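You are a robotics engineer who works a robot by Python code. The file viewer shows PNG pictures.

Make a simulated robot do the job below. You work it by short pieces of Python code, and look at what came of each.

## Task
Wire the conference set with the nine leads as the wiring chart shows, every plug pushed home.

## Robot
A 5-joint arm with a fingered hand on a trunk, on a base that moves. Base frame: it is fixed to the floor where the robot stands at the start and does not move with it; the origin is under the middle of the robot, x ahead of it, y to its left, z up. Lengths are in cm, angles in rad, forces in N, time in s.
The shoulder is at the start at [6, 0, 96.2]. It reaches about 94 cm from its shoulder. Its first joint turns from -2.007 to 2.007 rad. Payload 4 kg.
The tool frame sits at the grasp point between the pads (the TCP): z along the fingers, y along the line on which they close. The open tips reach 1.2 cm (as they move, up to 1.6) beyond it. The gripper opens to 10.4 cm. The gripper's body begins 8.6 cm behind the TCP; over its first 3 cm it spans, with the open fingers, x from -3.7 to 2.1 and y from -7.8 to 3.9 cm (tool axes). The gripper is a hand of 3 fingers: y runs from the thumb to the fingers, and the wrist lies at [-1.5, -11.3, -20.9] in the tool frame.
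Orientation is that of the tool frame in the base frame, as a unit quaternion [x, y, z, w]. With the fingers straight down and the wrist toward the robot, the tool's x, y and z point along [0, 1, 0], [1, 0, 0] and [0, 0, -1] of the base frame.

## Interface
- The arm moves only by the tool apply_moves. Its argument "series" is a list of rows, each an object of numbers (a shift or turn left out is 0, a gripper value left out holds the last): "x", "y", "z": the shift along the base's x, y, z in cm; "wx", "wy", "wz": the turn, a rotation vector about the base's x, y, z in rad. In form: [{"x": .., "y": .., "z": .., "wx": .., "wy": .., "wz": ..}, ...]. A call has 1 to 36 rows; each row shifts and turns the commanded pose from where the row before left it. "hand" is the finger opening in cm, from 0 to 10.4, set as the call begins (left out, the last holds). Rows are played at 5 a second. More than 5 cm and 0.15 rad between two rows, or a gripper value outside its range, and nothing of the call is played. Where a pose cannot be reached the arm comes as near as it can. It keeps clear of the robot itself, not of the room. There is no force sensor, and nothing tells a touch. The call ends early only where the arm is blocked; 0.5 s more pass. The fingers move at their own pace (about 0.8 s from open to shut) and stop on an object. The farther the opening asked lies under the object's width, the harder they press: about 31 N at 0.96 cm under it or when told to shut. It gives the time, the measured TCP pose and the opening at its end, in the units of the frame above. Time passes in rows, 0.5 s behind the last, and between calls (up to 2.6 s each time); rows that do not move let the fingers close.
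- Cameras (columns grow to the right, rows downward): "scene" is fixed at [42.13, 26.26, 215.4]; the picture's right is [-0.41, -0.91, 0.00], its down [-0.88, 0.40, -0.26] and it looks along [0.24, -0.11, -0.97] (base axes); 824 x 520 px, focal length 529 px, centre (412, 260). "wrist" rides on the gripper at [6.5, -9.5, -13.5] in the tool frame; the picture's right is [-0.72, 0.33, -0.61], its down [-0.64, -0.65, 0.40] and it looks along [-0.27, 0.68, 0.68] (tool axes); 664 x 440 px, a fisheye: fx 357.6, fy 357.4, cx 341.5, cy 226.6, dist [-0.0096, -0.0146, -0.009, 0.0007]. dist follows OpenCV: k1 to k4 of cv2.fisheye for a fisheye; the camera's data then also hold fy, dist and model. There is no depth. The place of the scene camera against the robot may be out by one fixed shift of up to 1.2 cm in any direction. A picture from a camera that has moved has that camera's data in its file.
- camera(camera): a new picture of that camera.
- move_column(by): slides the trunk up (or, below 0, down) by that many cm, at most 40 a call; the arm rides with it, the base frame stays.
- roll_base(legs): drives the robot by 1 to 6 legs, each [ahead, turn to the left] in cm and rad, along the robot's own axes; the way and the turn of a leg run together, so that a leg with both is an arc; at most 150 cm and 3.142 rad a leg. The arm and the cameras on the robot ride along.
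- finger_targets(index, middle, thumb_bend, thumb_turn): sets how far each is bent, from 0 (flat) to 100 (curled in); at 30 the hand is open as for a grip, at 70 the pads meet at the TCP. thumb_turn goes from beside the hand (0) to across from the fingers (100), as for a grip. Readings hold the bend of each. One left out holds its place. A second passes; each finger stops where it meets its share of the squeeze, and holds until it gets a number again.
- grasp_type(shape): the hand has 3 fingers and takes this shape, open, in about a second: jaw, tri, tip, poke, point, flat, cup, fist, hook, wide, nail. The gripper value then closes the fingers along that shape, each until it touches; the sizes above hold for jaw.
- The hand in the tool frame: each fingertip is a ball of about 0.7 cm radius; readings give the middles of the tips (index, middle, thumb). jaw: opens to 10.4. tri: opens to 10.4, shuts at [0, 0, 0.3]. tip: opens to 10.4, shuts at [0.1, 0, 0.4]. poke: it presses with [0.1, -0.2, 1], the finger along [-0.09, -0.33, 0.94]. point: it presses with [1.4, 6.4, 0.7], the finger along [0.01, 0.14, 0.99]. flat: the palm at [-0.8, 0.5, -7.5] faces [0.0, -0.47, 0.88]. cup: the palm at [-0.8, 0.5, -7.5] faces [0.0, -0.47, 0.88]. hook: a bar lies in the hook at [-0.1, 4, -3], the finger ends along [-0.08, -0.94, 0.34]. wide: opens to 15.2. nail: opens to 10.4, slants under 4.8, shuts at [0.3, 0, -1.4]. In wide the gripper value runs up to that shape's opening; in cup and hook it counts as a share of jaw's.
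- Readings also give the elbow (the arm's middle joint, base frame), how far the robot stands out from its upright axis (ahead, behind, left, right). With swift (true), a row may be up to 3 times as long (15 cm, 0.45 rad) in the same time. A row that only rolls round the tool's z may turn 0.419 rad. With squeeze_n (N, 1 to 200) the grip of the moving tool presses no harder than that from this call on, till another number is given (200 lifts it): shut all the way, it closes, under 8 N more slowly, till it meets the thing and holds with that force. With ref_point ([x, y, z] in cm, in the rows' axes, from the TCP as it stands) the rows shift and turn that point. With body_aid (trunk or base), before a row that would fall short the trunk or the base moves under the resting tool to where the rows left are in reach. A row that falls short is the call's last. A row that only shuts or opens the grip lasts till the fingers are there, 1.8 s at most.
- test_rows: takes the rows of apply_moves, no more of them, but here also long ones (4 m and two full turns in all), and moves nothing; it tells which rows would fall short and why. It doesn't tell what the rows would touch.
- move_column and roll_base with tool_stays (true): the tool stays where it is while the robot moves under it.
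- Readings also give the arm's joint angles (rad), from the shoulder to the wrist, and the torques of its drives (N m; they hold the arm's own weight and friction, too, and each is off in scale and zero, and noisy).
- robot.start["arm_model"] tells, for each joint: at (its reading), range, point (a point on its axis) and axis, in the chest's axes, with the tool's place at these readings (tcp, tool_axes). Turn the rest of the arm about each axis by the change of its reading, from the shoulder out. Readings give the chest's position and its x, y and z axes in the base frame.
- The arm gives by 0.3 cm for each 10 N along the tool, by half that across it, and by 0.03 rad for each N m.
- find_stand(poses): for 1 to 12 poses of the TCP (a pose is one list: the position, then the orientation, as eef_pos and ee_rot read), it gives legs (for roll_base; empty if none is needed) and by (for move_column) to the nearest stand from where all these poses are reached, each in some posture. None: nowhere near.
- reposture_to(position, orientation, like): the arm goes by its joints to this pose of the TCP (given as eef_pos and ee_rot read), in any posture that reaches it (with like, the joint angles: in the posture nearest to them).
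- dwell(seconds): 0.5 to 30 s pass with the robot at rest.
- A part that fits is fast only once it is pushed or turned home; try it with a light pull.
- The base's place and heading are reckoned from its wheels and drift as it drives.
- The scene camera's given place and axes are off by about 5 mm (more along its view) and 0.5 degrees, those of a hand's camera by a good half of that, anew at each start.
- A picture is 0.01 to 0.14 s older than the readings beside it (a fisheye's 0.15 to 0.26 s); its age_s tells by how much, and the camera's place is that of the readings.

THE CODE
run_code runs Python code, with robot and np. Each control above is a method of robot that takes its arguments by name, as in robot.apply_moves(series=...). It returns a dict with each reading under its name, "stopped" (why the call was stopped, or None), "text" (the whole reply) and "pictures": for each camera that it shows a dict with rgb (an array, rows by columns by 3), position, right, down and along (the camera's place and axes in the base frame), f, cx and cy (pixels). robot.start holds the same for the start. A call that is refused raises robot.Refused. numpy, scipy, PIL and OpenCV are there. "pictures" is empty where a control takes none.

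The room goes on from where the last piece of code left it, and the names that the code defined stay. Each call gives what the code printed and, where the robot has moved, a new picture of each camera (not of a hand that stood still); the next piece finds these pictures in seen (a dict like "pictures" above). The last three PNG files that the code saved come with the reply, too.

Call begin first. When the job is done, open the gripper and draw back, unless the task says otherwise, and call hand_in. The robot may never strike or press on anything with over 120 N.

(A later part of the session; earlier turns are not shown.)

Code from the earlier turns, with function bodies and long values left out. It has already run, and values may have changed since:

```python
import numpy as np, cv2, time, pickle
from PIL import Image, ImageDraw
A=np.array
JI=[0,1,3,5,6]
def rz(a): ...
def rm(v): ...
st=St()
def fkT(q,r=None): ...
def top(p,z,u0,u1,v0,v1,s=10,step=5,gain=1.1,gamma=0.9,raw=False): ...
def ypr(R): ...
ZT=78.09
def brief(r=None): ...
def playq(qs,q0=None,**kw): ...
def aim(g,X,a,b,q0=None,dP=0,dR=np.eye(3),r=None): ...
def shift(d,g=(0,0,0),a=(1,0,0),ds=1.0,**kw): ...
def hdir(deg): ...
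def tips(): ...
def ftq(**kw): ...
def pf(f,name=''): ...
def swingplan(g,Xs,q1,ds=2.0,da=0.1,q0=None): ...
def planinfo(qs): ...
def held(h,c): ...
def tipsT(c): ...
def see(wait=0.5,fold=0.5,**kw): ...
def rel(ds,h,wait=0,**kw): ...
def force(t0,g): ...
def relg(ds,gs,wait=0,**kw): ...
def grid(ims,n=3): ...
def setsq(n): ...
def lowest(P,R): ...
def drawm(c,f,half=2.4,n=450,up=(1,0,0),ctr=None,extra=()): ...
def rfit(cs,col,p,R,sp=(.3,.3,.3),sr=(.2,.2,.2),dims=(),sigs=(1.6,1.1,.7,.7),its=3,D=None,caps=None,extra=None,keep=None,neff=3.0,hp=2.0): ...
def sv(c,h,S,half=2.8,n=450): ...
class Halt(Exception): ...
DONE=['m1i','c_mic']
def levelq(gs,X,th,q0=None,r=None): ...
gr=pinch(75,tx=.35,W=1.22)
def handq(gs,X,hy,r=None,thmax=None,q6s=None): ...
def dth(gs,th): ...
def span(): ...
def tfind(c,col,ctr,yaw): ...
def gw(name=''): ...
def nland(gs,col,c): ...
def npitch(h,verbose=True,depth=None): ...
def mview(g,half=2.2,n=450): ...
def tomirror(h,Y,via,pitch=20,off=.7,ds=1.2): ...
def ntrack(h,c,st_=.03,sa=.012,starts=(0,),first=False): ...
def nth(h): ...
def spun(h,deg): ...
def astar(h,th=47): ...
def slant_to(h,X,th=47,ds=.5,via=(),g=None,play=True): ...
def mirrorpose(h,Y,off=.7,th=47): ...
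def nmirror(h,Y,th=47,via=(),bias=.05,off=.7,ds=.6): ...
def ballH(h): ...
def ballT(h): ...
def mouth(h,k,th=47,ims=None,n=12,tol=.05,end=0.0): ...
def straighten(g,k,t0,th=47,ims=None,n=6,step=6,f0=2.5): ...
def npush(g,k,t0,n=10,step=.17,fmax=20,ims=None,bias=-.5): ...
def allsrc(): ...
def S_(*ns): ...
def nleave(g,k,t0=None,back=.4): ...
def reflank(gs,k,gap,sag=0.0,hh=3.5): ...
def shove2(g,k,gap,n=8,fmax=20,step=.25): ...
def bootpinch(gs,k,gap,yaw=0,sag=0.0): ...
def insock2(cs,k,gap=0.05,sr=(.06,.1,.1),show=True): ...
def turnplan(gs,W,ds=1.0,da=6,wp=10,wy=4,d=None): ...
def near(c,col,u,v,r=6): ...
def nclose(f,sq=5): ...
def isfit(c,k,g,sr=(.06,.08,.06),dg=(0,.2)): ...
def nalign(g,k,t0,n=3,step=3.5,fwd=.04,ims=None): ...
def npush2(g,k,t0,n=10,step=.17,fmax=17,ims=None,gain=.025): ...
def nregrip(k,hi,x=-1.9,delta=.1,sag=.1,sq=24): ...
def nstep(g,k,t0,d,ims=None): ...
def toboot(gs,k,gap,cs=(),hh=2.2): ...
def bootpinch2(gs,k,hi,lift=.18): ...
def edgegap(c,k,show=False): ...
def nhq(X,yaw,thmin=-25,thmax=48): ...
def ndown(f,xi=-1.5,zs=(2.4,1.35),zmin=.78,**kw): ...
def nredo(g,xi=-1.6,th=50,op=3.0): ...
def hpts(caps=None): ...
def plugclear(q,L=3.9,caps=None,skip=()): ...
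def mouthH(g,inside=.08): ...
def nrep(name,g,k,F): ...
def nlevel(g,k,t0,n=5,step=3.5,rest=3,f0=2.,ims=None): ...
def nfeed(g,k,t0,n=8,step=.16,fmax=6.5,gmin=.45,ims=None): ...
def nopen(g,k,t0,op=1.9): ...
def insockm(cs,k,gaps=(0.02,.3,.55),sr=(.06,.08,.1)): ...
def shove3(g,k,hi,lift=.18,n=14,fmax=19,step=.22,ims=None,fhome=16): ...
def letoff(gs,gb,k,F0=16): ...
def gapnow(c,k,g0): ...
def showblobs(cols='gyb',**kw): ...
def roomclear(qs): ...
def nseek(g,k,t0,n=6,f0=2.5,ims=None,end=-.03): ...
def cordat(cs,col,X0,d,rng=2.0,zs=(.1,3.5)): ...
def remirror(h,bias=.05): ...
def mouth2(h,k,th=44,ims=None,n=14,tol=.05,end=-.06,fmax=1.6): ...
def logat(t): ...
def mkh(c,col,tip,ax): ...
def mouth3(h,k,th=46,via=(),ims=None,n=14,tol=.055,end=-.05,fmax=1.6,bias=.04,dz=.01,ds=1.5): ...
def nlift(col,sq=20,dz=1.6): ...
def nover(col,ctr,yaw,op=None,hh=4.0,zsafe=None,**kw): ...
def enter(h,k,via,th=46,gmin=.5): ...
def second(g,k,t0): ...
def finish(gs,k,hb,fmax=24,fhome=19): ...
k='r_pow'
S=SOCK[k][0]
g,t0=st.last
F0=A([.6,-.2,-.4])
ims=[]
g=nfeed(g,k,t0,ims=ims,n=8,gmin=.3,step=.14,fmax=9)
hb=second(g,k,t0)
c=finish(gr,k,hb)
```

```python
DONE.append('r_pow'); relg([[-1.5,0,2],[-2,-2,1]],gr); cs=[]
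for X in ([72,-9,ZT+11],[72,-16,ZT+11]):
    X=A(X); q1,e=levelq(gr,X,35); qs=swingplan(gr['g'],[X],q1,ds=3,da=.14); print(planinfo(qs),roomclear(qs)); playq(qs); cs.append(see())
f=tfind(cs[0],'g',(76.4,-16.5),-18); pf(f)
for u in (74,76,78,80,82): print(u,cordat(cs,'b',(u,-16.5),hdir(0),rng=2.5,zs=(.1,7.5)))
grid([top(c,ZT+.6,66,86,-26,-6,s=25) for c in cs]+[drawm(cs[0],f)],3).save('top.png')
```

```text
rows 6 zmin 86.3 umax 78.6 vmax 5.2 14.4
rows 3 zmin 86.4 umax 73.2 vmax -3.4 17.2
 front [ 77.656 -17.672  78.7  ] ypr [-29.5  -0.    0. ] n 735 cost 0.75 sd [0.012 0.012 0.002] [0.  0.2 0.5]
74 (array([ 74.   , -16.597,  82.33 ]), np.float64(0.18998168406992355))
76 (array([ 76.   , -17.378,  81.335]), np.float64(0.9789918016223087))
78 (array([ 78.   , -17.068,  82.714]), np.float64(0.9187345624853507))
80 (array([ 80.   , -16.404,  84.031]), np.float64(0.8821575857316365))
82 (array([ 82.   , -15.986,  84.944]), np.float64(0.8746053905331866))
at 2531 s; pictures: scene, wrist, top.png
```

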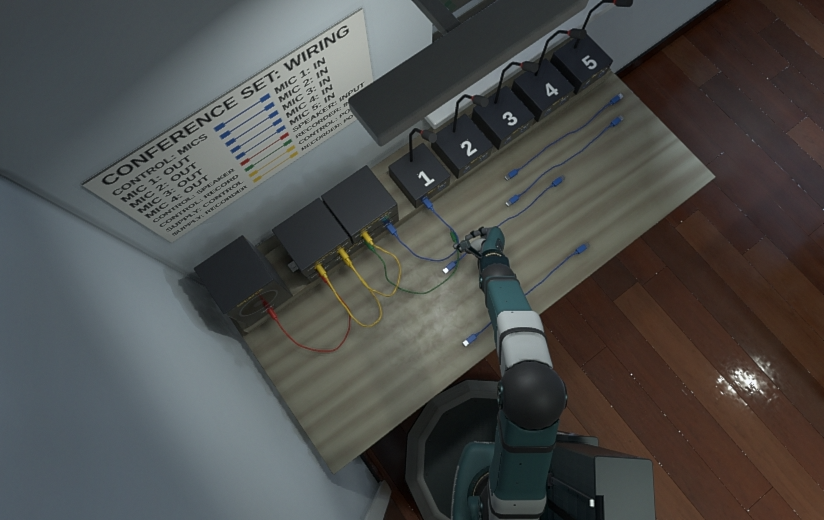

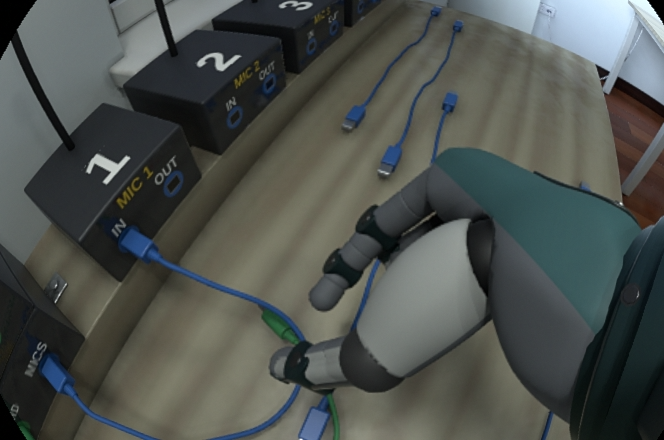

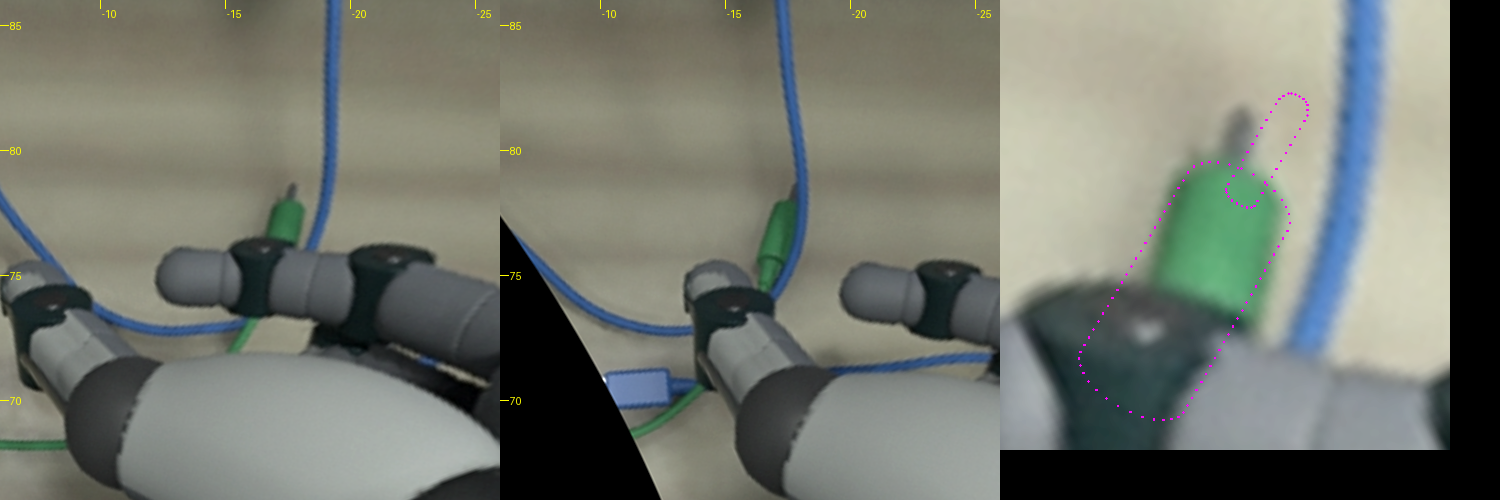

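```python
cs=[]
for X in ([66,-12,ZT+8],[71,-13,ZT+8]):
    X=A(X); q1,e,th,y2=handq(gr,X,80); qs=swingplan(gr['g'],[X],q1,ds=3,da=.14); print(th,planinfo(qs),roomclear(qs)); playq(qs); cs.append(see())
for v,u,d in ((-3,68.5,80),(-5,68.2,90),(-7,68.2,90),(-9,68.3,100),(-11,68.8,110)): print(v,cordat(cs,'g',(u,v),hdir(d),rng=1.5,zs=(.1,3.5)))
grid([top(c,ZT+.6,60,80,-20,4,s=22) for c in cs],2).save('top.png')
```

```text
-9.327390070844542 rows 22 zmin 84.3 umax 74.1 vmax -0.6 13.7
-8.548575935149985 rows 2 zmin 84.5 umax 78.9 vmax -1.3 9.0
-3 (array([68.497, -2.999, 78.501]), np.float64(1.0))
-5 (array([68.279, -5.   , 78.562]), np.float64(0.9950535168377664))
-7 (array([68.184, -7.   , 78.601]), np.float64(0.9894913223208103))
-9 (array([68.257, -9.008, 78.65 ]), np.float64(0.9734415354329968))
-11 (array([ 68.586, -11.078,  78.705]), np.float64(0.9651504952281417))
at 2537 s; pictures: scene, wrist, top.png
```

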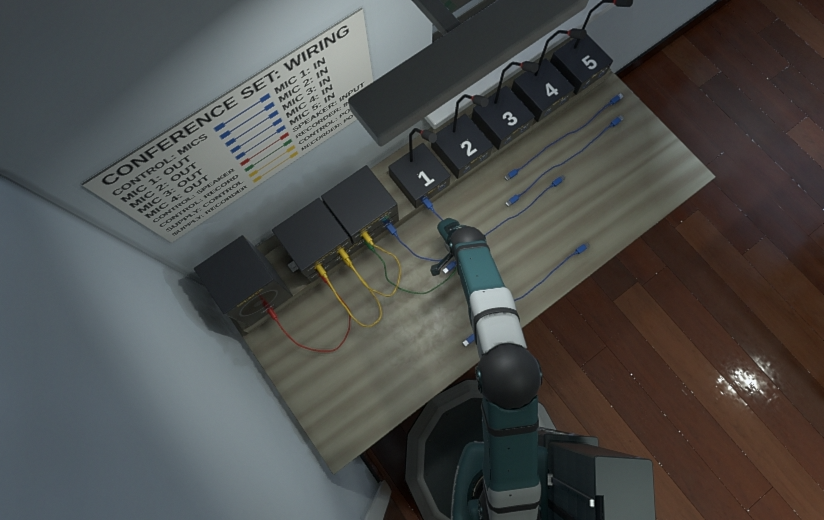

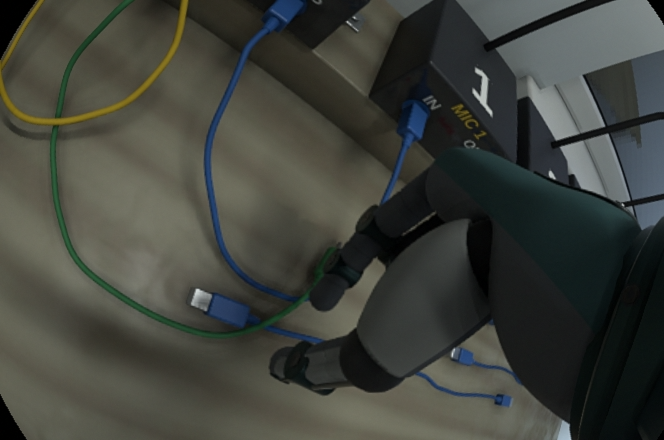

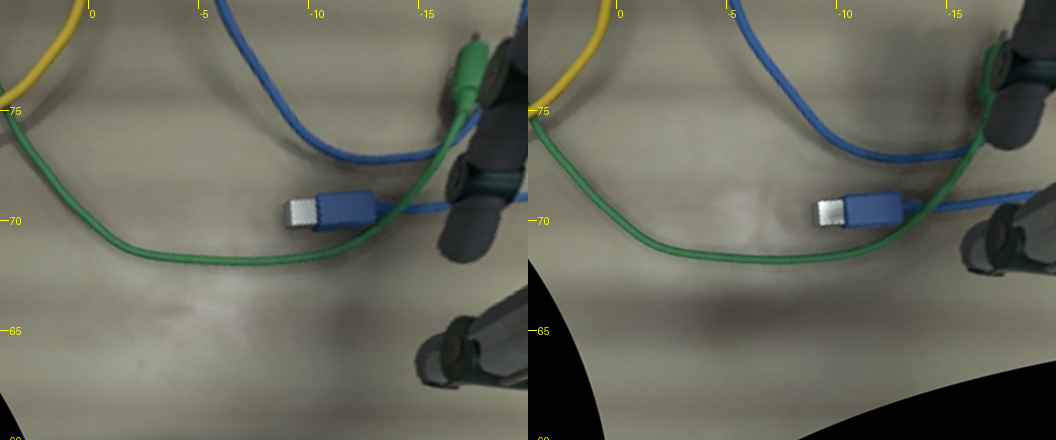

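```python
cs=[]
for X,th in (([72,-12.5,ZT+5.5],20),([71.5,-15.5,ZT+6],30)):
    X=A(X); q1,e=levelq(gr,X,th); qs=swingplan(gr['g'],[X],q1,ds=3,da=.14); print(planinfo(qs),roomclear(qs)); playq(qs); cs.append(see())
out=[]
for pit in (15,28):
    R0=rz(np.radians(-14))@rm([0,np.radians(pit),0]); x=rfit(cs,'g',A([77.4,-17.3,ZT+.75]),R0,sr=(.1,.2,.2),sigs=(2.5,1.6,1.1,.7)); print(np.round(x['p'],2),np.round(ypr(x['R']),1),x['med']); out.append(x)
x=min(out,key=lambda x:x['med']); grid([drawm(c,held(dict(x),c)) for c in cs],2).save('fit.png')
```

```text
rows 16 zmin 81.2 umax 78.9 vmax -1.9 9.0
rows 4 zmin 81.2 umax 73.9 vmax -6.7 14.3
[ 77.57 -17.46  78.78] [-18.3 -15.7  -1.1] 0.29849012927453067
[ 77.56 -17.45  78.8 ] [-18.1 -15.6  -1.5] 0.3012696910413672
at 2543 s; pictures: scene, wrist, fit.png
```

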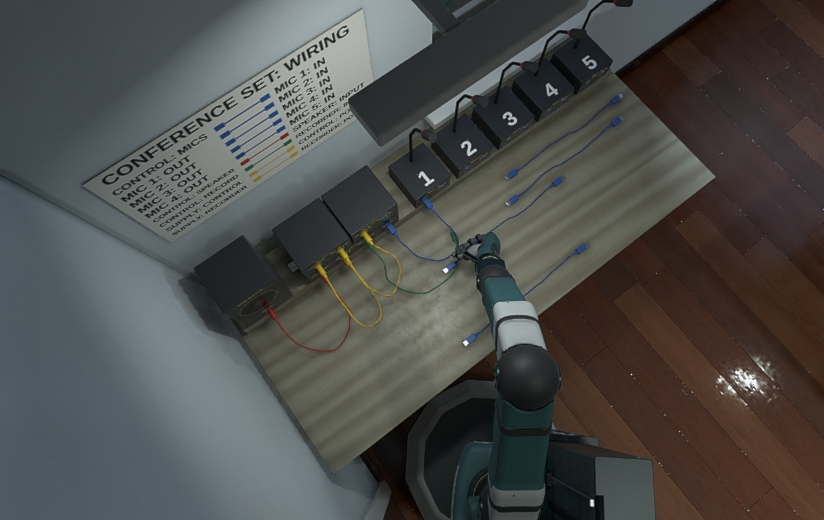

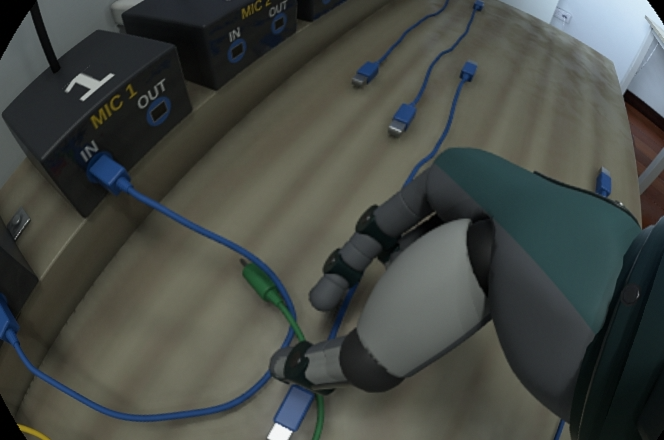

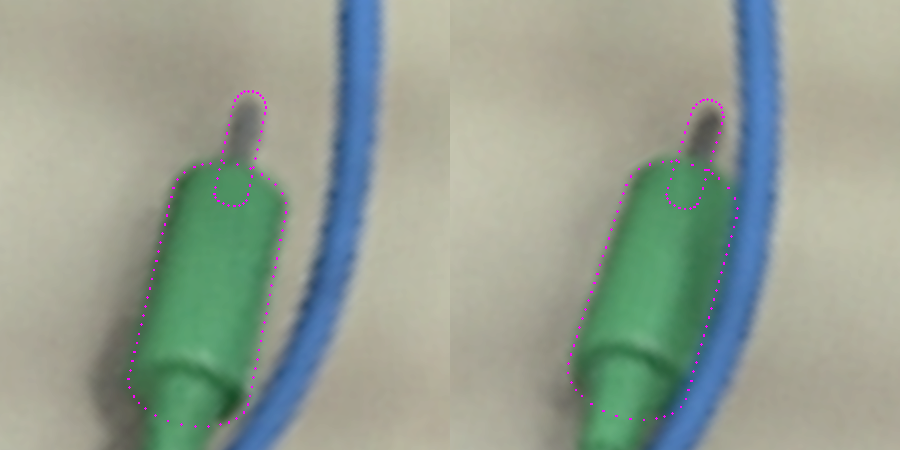

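```python
cs=st.log[-6:]; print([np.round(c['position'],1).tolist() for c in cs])
use=[cs[2],cs[3],cs[5]]
for u,v,d in ((70.5,-13.9,-45),(71.5,-14.7,-35),(72.5,-15.3,-30),(73.5,-15.9,-25)): print('g',cordat(use[:2],'g',(u,v),hdir(d),rng=1.5,zs=(.1,3.5)))
for u,v,d in ((73,-11,80),(72.8,-13,90),(72.9,-14.5,100),(70.7,-16,95),(70.8,-17.5,95)): print('b',cordat(use[:2],'b',(u,v),hdir(d),rng=1.,zs=(.1,3.)))
S_('dth')
```

```text
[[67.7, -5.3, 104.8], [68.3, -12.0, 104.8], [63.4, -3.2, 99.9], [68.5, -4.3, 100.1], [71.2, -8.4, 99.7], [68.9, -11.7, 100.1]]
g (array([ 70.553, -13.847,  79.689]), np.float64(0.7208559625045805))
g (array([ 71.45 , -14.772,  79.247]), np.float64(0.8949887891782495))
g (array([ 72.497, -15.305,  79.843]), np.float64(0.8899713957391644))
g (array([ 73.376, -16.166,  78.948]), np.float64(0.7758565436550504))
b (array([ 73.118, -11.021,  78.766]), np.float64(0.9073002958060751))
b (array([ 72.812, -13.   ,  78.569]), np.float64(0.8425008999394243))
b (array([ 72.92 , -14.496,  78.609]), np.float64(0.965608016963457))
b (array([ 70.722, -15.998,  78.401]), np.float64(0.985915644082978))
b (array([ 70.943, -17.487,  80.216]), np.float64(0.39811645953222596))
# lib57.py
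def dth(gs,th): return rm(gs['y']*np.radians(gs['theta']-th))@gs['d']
at 2543 s; pictures: none, as the robot has not moved
```

```python
AS=allsrc()
print(sorted(AS.keys()))
brief()
cs=see()
```

```text
['B2T', 'BLUE', 'GF', 'Halt', 'St', 'T2B', '_nose_topo', 'aim', 'alpha', 'angles', 'arcplan', 'astar', 'axes_img', 'axis_to', 'ballH', 'ballT', 'baseT', 'behind', 'best', 'bfit', 'bootclose', 'bootdown', 'bootpinch', 'bootpinch2', 'bootq', 'box_edges', 'box_pts', 'brief', 'camR', 'capmask', 'capsule_occl', 'carry', 'carryplan', 'check', 'chest', 'clear', 'close3', 'closeb', 'colorness', 'cordat', 'creep', 'crop', 'crossing', 'cur', 'deepen', 'deltaof', 'descend', 'down3', 'drawfit', 'drawm', 'drawr', 'drive', 'dth', 'edge_res', 'edgegap', 'engage', 'enh', 'enter', 'extents', 'fI', 'fM', 'fT', 'fake', 'feats', 'feed', 'find', 'finish', 'fitplug', 'fixed', 'fk', 'fkT', 'fk_chest', 'flank', 'fly', 'force', 'fpts', 'frame_to', 'front', 'ft', 'ftq', 'gapnow', 'gapof', 'gframe', 'goq', 'gq', 'grab', 'grab2', 'grabr', 'graspq', 'grid', 'grip', 'gshape', 'gstate', 'hand', 'handR', 'handcaps', 'handq', 'handyaw', 'hdir', 'heights', 'held', 'hover', 'hpts', 'ik', 'inhand', 'inside', 'insock', 'insock2', 'insockm', 'isfit', 'jac_u', 'jpath', 'knuck', 'landed', 'leanq', 'leave', 'letgo', 'letoff', 'level_to', 'levelq', 'levelshape', 'lift', 'lin', 'linplan', 'live', 'liveg', 'loaded', 'look', 'lowest', 'maskfit', 'measure', 'mirh', 'mirror', 'mirror_depth', 'mirrored', 'mirrorpose', 'mkcam', 'mouth', 'mouth2', 'mouth3', 'mouthH', 'mtable', 'multi', 'mview', 'nailg', 'nalign', 'nclose', 'ndown', 'nfeed', 'nfit', 'nhq', 'nland', 'nleave', 'nlevel', 'nlift', 'nmirror', 'nopen', 'nover', 'npitch', 'nprior', 'npush', 'npush2', 'nredo', 'nregrip', 'nrep', 'nseek', 'nstep', 'nth', 'ntrack',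 'offs', 'onplane', 'ontable', 'over', 'part_box', 'part_nose', 'part_rev', 'parts', 'pathinfo', 'pf', 'pg', 'ph_', 'pickq', 'pinch', 'pinchline', 'pinfo', 'pitchby', 'pitchq', 'pivot2', 'pivotplan', 'planinfo', 'play', 'playq', 'plugF', 'plug_to', 'plugclear', 'plugq', 'plugres', 'pose', 'proj', 'proj_c', 'pshape', 'ptq', 'q0for', 'q5', 'qnow', 'quat', 'ray', 'ray_c', 'rbox_topo', 'readpose', 'refind', 'refine', 'reflank', 'rel', 'release', 'relg', 'relocate', 'remeasure', 'remirror', 'render', 'rep', 'reseat', 'retrack', 'rfit', 'rfitheld', 'rfixed', 'rfull', 'rin', 'ringdet', 'rings', 'rinit', 'rland', 'rm', 'rmir', 'roomclear', 'rows_from', 'rtip', 'rtrack', 'rv', 'ryaw', 'rz', 'sample', 'savez', 'search', 'seated', 'seatview', 'second', 'see', 'seedq', 'seen_col', 'setdown', 'setest', 'setpinch', 'setshape', 'setsq', 'shape3', 'shift', 'shoulderT', 'shove', 'shove2', 'shove3', 'skew', 'slant_to', 'snap', 'sockview', 'solve', 'solveq', 'span', 'spun', 'srep', 'stack', 'straighten', 'stt', 'sv', 'swing', 'swingplan', 'table', 'tfind', 'tgt3', 'thetaof', 'thumbcaps', 'tipH', 'tipT', 'tipend', 'tipfit', 'tipframe', 'tipprior', 'tipres', 'tips', 'tips3', 'tipsT', 'tipsrel', 'toT', 'toboot', 'tomirror', 'top', 'tq', 'track', 'tri', 'tri3', 'turnon', 'turnplan', 'unit', 'up', 'upd', 'verify', 'visible', 'vview', 'withtool', 'wrap', 'ypr']
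t 2543.3 T [ 71.373 -17.003  83.554] q [ 1.499  0.641  1.962 -0.108  1.033] grip 2.1 base [18.059  9.694] 49.7 chest z 106.08 stopped None
at 2544 s; pictures: scene, wrist
```

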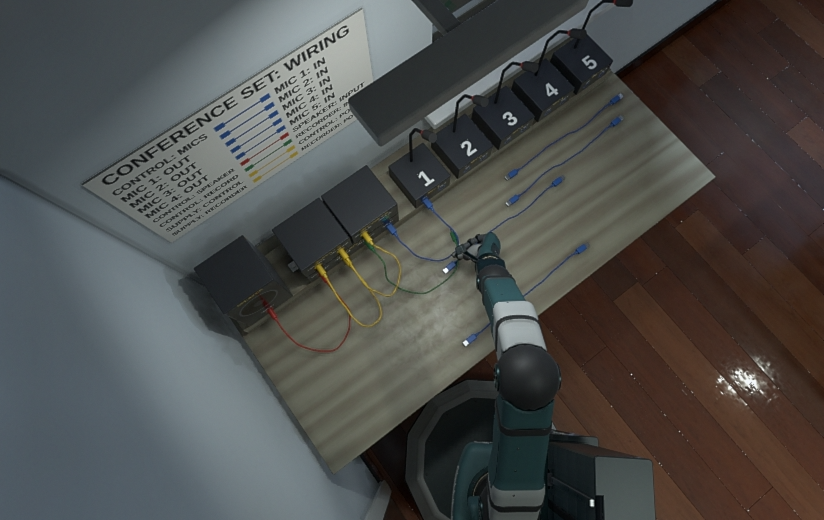

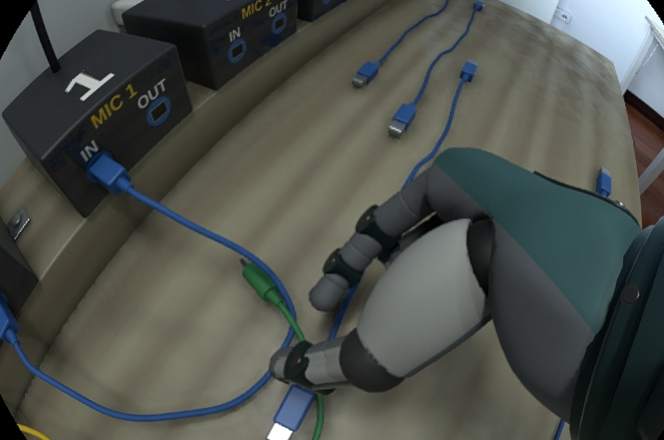

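```python
S_('aim','dth','hdir','gw','span','setpinch','pinch','ftq','setsq','tipsT','cordat','over','grabr','lift','setdown','release','playq','rel','relg','turnplan','goq')
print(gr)
```

```text
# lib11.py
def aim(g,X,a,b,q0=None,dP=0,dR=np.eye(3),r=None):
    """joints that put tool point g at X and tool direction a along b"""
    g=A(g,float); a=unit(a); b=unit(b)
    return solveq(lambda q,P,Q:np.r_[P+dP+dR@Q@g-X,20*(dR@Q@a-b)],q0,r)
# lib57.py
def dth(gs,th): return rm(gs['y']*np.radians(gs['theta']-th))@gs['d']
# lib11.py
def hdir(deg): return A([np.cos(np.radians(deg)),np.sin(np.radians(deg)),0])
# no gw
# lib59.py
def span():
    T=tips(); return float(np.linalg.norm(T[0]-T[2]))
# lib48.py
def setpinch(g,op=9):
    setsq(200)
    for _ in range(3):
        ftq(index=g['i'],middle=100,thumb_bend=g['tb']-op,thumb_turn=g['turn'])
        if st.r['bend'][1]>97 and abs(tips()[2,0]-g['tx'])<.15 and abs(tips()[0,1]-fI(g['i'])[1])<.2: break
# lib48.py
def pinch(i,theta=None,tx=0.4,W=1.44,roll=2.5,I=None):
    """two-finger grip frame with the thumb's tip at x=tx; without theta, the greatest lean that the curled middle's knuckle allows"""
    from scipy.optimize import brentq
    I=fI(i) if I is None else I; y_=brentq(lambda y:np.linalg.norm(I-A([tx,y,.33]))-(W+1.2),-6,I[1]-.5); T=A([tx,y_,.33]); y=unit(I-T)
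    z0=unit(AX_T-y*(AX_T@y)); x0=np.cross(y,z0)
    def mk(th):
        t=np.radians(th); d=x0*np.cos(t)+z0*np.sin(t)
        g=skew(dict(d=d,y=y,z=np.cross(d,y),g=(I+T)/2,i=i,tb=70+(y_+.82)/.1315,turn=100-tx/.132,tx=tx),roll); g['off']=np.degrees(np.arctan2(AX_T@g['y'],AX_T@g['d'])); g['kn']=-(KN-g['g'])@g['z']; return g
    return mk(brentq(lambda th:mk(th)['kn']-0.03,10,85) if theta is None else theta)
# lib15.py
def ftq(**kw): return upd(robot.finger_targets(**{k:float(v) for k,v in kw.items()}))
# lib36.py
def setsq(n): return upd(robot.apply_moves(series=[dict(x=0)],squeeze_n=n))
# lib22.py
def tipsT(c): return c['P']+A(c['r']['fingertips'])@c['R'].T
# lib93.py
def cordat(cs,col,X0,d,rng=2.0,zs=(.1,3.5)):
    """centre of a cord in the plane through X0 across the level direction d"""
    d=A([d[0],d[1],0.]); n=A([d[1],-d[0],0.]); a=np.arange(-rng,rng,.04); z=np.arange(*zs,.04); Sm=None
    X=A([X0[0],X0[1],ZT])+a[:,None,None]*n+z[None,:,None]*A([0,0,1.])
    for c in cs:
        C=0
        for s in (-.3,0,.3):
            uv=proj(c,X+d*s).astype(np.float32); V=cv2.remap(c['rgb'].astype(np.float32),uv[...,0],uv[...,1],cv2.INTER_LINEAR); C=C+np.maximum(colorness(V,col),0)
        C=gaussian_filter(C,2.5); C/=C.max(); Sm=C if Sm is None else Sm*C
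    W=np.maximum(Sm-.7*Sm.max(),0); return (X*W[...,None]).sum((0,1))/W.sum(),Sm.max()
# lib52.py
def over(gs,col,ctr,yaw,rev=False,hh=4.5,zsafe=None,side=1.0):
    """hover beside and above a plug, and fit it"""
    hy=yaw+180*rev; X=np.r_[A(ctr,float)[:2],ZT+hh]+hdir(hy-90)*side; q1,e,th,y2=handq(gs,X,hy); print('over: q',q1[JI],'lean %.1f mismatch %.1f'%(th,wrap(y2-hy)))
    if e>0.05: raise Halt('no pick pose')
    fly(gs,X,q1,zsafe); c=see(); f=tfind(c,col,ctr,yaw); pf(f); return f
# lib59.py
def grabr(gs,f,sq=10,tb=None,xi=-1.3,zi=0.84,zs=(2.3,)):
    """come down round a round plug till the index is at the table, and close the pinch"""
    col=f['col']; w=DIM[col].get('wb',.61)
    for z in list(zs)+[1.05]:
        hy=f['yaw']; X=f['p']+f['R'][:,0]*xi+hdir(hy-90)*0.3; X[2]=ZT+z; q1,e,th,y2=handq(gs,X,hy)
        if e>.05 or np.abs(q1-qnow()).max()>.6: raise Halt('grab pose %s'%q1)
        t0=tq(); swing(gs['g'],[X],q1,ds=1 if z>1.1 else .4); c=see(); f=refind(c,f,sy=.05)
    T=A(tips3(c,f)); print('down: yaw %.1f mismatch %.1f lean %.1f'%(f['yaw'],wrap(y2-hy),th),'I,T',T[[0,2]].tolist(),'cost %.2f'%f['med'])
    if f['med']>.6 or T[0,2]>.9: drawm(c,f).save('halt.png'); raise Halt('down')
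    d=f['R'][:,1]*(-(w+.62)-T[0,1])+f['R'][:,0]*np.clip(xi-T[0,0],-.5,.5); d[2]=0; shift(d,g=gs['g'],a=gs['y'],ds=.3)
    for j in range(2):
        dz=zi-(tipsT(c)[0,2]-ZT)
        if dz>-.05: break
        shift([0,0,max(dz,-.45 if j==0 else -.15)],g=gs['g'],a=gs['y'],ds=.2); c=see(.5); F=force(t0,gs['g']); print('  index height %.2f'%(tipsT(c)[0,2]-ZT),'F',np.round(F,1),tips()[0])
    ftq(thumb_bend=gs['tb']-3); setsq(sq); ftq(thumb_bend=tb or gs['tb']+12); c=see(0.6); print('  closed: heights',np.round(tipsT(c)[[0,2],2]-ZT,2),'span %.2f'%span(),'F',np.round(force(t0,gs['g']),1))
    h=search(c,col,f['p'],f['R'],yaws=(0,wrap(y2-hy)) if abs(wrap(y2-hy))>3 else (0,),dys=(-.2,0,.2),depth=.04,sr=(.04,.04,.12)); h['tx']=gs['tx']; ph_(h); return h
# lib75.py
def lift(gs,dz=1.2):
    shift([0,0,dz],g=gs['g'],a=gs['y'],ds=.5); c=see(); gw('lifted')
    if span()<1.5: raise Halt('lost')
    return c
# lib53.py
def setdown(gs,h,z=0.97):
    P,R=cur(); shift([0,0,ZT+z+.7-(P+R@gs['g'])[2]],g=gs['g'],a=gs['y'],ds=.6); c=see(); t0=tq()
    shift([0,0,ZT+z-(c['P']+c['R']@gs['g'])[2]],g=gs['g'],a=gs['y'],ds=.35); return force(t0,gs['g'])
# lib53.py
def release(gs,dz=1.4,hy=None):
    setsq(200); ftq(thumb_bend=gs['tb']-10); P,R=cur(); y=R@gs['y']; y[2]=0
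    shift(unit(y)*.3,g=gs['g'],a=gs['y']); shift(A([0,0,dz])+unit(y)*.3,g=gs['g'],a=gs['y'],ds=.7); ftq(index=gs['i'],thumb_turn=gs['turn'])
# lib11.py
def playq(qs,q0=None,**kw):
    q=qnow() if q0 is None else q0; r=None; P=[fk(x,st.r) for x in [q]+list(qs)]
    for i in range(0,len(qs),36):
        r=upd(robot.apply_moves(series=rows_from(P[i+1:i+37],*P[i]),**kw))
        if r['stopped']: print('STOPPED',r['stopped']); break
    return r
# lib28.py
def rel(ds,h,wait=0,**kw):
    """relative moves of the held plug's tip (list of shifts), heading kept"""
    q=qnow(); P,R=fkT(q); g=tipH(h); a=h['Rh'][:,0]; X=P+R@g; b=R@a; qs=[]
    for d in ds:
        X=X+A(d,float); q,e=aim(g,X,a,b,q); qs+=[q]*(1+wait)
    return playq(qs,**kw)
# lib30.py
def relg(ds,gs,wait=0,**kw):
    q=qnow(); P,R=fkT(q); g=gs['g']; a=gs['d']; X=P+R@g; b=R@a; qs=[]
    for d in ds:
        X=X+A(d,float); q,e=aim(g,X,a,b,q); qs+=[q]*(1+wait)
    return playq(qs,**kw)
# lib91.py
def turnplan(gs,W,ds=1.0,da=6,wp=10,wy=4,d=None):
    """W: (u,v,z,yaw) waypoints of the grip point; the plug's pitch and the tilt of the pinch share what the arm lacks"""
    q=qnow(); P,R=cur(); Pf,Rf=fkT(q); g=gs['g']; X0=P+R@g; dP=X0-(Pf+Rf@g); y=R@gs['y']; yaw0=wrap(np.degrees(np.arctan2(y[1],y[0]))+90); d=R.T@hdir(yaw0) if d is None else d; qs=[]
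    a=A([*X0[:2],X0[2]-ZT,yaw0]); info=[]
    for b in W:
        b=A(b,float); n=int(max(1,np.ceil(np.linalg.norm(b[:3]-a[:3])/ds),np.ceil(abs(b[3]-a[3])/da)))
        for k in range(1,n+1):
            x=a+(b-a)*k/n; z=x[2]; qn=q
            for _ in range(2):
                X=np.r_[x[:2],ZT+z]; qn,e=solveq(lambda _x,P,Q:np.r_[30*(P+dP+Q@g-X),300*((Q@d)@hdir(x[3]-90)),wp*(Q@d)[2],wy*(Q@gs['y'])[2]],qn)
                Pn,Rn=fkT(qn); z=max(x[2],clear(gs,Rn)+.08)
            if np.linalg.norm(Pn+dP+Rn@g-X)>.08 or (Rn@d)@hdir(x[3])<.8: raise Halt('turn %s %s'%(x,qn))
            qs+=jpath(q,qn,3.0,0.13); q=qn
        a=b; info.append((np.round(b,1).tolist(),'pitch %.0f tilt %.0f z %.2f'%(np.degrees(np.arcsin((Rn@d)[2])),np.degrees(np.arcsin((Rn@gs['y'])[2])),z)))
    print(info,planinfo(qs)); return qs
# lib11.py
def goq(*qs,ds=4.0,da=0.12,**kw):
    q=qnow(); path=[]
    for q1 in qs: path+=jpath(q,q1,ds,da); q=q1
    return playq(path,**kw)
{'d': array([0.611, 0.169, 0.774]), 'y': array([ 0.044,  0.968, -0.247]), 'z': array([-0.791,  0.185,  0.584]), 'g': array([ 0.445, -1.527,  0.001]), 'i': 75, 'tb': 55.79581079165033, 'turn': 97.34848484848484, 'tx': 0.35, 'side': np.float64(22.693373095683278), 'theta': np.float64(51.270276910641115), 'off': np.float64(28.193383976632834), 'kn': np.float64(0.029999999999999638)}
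at 2544 s; pictures: none, as the robot has not moved
```

```python
S_('nover','ndown','nclose','nlift','nmirror','enter','second','finish')
```

```text
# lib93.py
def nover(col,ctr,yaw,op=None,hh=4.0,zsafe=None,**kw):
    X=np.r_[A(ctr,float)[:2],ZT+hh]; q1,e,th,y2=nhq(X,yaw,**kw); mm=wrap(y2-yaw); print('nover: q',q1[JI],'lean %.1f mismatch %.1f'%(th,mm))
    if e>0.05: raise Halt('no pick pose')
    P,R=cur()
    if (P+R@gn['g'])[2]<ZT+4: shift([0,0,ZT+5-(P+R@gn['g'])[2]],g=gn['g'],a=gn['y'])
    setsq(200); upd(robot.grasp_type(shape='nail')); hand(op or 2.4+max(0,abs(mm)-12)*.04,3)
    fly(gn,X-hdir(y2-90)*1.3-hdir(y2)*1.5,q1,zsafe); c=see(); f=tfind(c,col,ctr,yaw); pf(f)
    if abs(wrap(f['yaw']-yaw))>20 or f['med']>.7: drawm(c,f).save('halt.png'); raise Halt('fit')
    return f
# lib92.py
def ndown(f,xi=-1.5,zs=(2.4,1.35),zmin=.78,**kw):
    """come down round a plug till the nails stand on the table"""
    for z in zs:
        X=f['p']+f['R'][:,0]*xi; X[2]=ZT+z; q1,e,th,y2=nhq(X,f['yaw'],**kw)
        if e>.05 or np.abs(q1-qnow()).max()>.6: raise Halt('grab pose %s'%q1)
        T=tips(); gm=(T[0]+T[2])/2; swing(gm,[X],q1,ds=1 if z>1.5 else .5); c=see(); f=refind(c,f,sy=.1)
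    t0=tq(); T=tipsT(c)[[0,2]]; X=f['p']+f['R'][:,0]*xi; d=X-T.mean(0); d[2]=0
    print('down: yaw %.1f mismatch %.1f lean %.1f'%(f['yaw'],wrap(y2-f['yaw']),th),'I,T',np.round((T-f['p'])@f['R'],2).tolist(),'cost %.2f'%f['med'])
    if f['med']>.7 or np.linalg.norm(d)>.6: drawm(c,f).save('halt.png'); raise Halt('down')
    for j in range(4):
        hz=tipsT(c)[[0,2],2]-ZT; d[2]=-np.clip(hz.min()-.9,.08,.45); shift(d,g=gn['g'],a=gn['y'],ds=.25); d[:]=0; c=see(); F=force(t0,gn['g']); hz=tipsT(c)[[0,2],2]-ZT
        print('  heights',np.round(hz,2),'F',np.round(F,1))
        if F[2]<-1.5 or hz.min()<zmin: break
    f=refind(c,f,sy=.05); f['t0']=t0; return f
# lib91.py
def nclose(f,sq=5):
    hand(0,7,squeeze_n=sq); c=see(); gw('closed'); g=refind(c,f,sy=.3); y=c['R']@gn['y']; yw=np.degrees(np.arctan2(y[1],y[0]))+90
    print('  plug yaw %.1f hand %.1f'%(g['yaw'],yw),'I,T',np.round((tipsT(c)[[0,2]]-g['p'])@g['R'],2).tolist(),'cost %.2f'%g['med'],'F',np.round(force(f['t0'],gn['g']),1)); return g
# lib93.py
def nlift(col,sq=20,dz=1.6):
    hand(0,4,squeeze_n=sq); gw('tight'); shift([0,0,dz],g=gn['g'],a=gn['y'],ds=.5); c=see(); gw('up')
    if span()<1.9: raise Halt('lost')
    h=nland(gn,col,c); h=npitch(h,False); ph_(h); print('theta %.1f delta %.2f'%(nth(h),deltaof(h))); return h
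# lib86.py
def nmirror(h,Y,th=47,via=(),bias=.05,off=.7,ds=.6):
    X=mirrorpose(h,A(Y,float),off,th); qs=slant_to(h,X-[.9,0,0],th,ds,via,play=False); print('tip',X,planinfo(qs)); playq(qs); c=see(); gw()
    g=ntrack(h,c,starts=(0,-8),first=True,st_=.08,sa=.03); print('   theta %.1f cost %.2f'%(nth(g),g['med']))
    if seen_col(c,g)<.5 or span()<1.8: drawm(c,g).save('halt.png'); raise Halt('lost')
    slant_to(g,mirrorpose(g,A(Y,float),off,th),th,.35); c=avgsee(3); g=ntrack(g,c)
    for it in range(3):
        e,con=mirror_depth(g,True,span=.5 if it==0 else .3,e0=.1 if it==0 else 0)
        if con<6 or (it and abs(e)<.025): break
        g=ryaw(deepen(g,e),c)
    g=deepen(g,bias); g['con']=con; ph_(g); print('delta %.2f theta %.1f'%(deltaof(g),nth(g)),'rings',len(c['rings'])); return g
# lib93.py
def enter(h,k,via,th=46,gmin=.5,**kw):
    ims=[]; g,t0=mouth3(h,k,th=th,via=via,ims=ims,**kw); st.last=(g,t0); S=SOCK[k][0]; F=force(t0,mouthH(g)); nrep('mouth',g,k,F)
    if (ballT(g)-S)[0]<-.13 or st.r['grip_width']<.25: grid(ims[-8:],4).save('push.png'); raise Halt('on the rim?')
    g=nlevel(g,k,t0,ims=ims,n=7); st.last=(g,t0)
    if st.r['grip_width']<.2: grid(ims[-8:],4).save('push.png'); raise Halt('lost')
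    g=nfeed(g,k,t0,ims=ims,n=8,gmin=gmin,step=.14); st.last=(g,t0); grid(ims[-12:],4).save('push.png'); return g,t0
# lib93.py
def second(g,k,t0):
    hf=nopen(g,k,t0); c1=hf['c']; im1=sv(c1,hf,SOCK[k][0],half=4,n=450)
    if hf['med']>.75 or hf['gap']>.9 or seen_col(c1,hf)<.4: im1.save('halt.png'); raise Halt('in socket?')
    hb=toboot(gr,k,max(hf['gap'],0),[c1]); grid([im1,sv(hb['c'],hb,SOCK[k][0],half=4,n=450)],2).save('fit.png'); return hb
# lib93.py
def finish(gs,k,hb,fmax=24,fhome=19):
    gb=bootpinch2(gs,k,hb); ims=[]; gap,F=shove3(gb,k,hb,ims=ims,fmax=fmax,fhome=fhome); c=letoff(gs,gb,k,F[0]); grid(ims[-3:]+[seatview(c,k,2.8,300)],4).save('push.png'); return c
at 2544 s; pictures: none, as the robot has not moved
```

```python
S_('swing','swingplan','shift','fly','handq','force','tq','clear','planinfo','roomclear','plugclear','table','top','see','lowest')
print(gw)
```

```text
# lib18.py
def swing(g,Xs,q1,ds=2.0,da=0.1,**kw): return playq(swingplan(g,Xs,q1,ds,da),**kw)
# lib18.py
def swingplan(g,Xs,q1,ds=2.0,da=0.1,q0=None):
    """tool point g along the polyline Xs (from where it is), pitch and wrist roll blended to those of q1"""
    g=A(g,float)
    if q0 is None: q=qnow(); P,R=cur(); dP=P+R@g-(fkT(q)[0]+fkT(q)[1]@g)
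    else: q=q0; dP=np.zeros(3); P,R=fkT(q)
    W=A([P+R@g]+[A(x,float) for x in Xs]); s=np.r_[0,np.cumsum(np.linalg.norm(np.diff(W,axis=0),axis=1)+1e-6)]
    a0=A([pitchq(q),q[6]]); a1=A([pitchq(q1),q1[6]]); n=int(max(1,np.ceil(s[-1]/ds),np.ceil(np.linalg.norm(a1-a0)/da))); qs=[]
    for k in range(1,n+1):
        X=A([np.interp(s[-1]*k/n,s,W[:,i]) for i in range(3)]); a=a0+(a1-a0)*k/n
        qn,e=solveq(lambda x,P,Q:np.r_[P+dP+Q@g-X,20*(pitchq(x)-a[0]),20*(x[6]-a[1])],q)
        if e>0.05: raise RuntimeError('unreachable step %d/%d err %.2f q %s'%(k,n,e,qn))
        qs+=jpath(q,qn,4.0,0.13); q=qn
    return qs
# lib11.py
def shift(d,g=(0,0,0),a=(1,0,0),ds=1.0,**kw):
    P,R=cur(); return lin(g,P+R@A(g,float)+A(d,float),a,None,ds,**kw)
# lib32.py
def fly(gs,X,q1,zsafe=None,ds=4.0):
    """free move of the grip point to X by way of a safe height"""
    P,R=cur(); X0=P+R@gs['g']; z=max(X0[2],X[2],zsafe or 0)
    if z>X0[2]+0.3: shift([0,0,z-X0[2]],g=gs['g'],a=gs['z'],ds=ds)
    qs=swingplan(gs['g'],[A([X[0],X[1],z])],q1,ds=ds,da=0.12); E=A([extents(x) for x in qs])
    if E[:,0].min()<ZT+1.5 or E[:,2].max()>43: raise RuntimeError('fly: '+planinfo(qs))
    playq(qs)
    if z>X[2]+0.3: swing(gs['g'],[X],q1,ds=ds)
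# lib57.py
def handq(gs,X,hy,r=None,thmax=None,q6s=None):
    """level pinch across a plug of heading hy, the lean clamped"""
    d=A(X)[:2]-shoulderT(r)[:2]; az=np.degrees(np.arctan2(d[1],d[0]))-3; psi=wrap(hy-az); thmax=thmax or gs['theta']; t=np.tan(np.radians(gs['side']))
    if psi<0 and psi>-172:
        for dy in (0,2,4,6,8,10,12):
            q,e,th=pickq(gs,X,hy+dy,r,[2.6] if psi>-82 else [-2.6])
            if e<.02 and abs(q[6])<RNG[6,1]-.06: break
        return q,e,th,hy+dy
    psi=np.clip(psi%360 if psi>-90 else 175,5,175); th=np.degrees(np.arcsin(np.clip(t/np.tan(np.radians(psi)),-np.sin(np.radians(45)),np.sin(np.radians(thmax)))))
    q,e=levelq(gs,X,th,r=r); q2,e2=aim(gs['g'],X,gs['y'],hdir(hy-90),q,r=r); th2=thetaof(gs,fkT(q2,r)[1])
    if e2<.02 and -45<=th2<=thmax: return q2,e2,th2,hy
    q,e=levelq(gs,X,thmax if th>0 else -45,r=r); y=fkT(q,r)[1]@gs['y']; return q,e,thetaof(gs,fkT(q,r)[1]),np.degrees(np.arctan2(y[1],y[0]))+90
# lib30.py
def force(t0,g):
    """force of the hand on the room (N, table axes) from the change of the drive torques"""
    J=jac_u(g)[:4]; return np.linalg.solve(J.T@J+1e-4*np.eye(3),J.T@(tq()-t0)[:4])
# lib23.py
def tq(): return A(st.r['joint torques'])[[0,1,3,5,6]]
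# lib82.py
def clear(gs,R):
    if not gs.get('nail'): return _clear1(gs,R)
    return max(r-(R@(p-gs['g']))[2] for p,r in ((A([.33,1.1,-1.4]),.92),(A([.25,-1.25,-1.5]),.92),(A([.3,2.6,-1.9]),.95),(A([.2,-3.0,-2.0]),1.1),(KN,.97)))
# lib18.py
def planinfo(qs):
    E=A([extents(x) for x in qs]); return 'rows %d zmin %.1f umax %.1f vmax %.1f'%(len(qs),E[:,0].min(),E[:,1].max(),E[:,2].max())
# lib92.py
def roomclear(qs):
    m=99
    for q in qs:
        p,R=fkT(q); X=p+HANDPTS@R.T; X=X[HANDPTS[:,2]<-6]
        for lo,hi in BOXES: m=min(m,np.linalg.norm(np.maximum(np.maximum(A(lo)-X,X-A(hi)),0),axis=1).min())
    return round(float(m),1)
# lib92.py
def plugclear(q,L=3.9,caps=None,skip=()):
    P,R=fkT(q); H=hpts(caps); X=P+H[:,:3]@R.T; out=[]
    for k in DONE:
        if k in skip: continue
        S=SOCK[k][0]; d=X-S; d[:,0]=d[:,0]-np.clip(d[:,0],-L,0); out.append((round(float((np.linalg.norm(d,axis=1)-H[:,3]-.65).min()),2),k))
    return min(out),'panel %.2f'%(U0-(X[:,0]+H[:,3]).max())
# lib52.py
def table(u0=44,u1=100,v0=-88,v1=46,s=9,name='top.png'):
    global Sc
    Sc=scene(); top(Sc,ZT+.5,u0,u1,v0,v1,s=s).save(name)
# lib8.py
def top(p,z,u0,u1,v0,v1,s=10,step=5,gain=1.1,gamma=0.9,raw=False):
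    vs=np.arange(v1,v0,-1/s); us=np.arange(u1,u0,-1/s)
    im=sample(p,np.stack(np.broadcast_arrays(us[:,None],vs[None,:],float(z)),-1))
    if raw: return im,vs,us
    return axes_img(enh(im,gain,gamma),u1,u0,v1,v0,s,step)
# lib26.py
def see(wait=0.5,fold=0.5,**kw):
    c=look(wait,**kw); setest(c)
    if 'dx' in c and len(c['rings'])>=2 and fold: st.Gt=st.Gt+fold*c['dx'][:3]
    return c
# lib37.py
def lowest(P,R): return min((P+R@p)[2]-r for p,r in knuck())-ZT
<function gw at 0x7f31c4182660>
at 2544 s; pictures: none, as the robot has not moved
```

```python
c0=see()
X=A([71.5,-14.8,79.5+3.0])
q1,e=aim(gr['g'],X,dth(gr,15),hdir(-35)); print(q1[JI],e)
qs=swingplan(gr['g'],[X],q1,ds=1); print(planinfo(qs),roomclear(qs),plugclear(q1))
P,R=fkT(q1); print('y',R@gr['y'],'tips',P+tips()@R.T, 'lowest',lowest(P,R))
playq(qs); c1=see()
print(tipsT(c1))
print(cordat([c0,c1],'g',(71.5,-14.8),hdir(-35)))
```

```text
[1.479 0.704 1.779 0.417 1.723] 0.00046842886977538356
rows 8 zmin 79.4 umax 73.8 vmax -7.8 16.4 ((11.12, 'm1i'), 'panel 15.58')
y [-0.526 -0.752 -0.397] tips [[ 70.817 -15.688  82.182]
 [ 66.851 -16.249  85.947]
 [ 72.636 -13.11   83.763]] lowest 3.0188010816378466
[[ 70.741 -15.731  82.184]
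 [ 66.79  -16.313  85.961]
 [ 72.547 -13.137  83.755]]
(array([ 71.482, -14.825,  79.784]), np.float64(0.3219223338437819))
at 2547 s; pictures: scene, wrist
```

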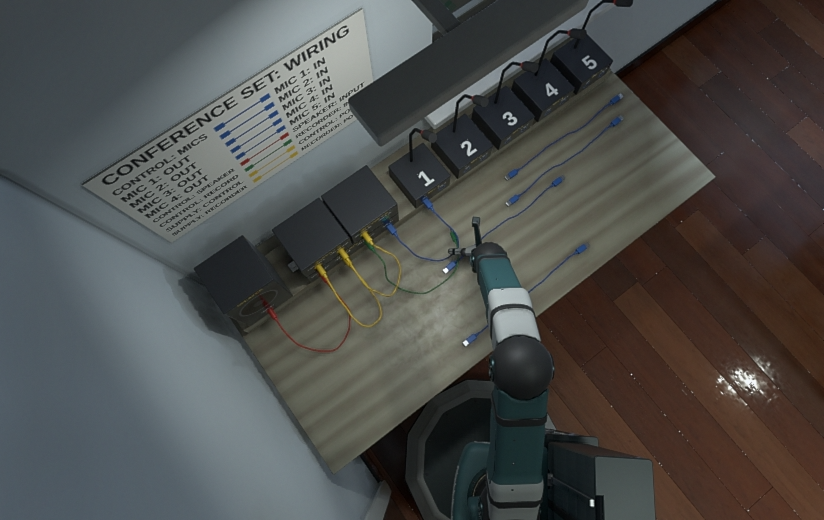

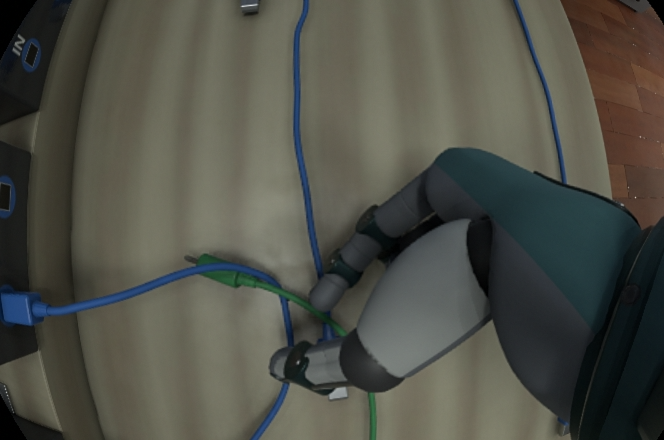

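```python
C=A([71.48,-14.82,79.65]); y=c1['R']@gr['y']
It=C+y*1.0; d=It-tipsT(c1)[0]; print(d)
t0=tq()
shift(d*[1,1,0]+[0,0,d[2]+1.2],g=gr['g'],a=dth(gr,15),ds=.7); c2=see()
print(cordat([c0,c1,c2],'g',(71.5,-14.8),hdir(-35)),cordat([c0,c2],'g',(71.5,-14.8),hdir(-35)))
shift(It-tipsT(c2)[0],g=gr['g'],a=dth(gr,15),ds=.4); c3=see(); print(tipsT(c3),force(t0,gr['g']))
print(cordat([c0,c1,c3],'g',(72.2,-15.2),hdir(-30)))
im=Image.fromarray(c3['rgb']).crop((150,200,450,440)).resize((900,720),Image.LANCZOS); im.save('a.png')
```

```text
[ 0.217  0.155 -2.929]
(array([ 71.537, -14.748,  78.971]), np.float64(0.3178226307318705)) (array([ 71.497, -14.805,  79.866]), np.float64(0.337543613819715))
[[ 70.883 -15.657  79.282]
 [ 66.922 -16.22   83.051]
 [ 72.708 -13.084  80.865]] [-1.27   0.727  1.351]
(array([ 72.126, -15.328,  79.488]), np.float64(0.6352820969835865))
at 2550 s; pictures: scene, wrist, a.png
```

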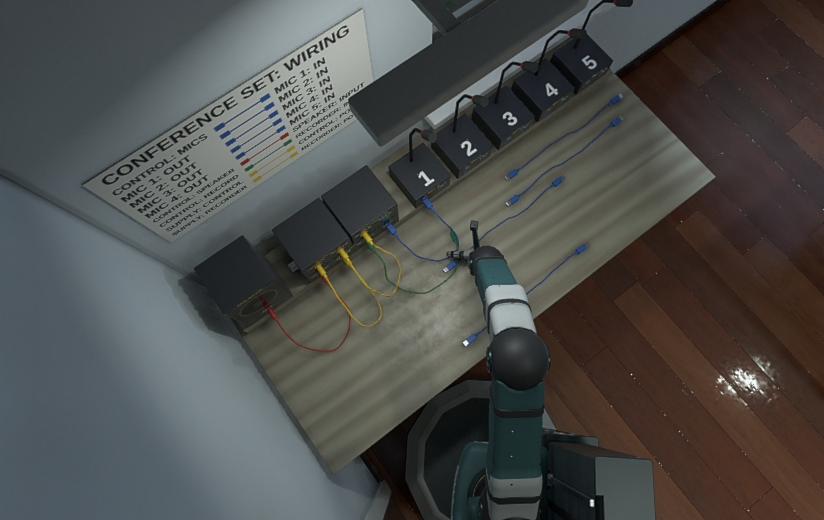

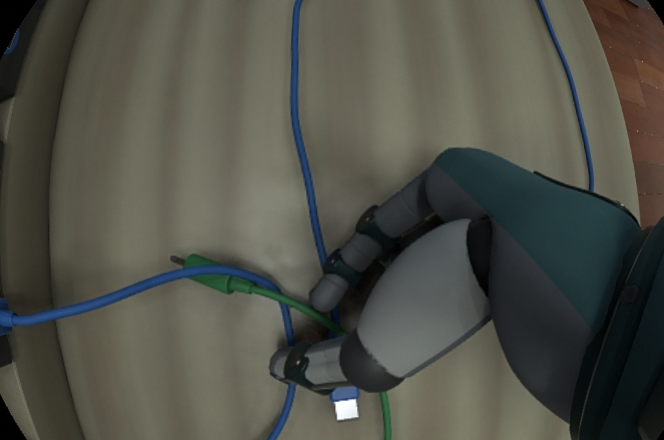

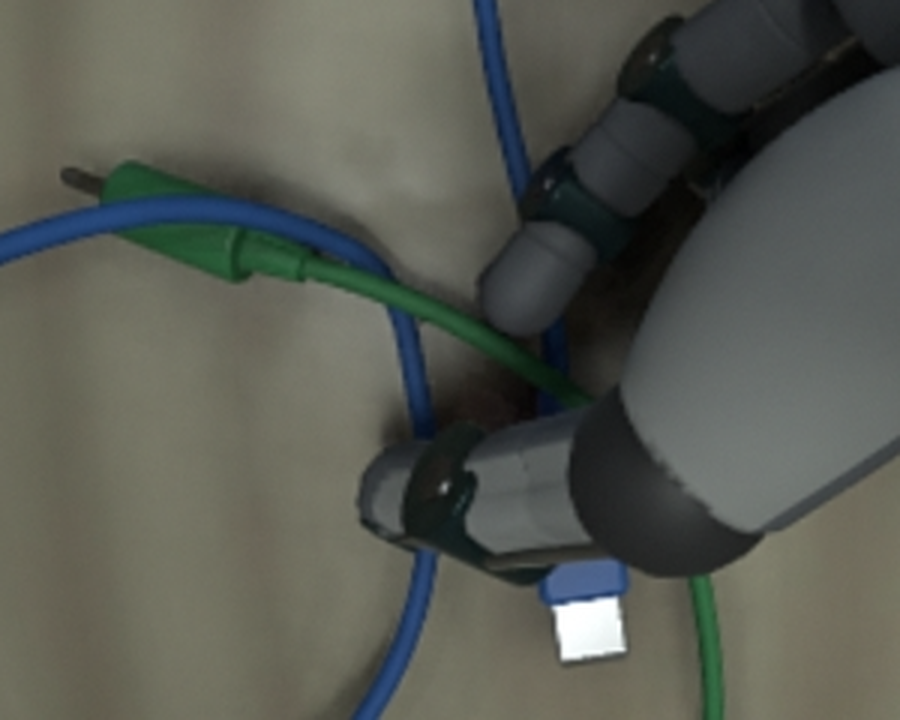

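```python
shift(A([0,0,-.1])-y*.05,g=gr['g'],a=dth(gr,15),ds=.3)
ftq(thumb_bend=gr['tb']+3); c4=see(); setsq(12); ftq(thumb_bend=74); c5=see(); print(span(),tipsT(c5)[[0,2]])
shift([-.5,.2,1.1],g=gr['g'],a=dth(gr,15),ds=.4); c6=see(); print(span(),force(t0,gr['g']))
grid([Image.fromarray(c['rgb']).crop((150,200,450,440)).resize((600,480),Image.LANCZOS) for c in (c4,c5,c6)],3).save('a.png')
```

```text
1.252717047062105 [[ 71.025 -15.524  79.04 ]
 [ 71.697 -14.476  79.182]]
1.1978731151503486 [-0.319  0.207  0.196]
at 2556 s; pictures: scene, wrist, a.png
```

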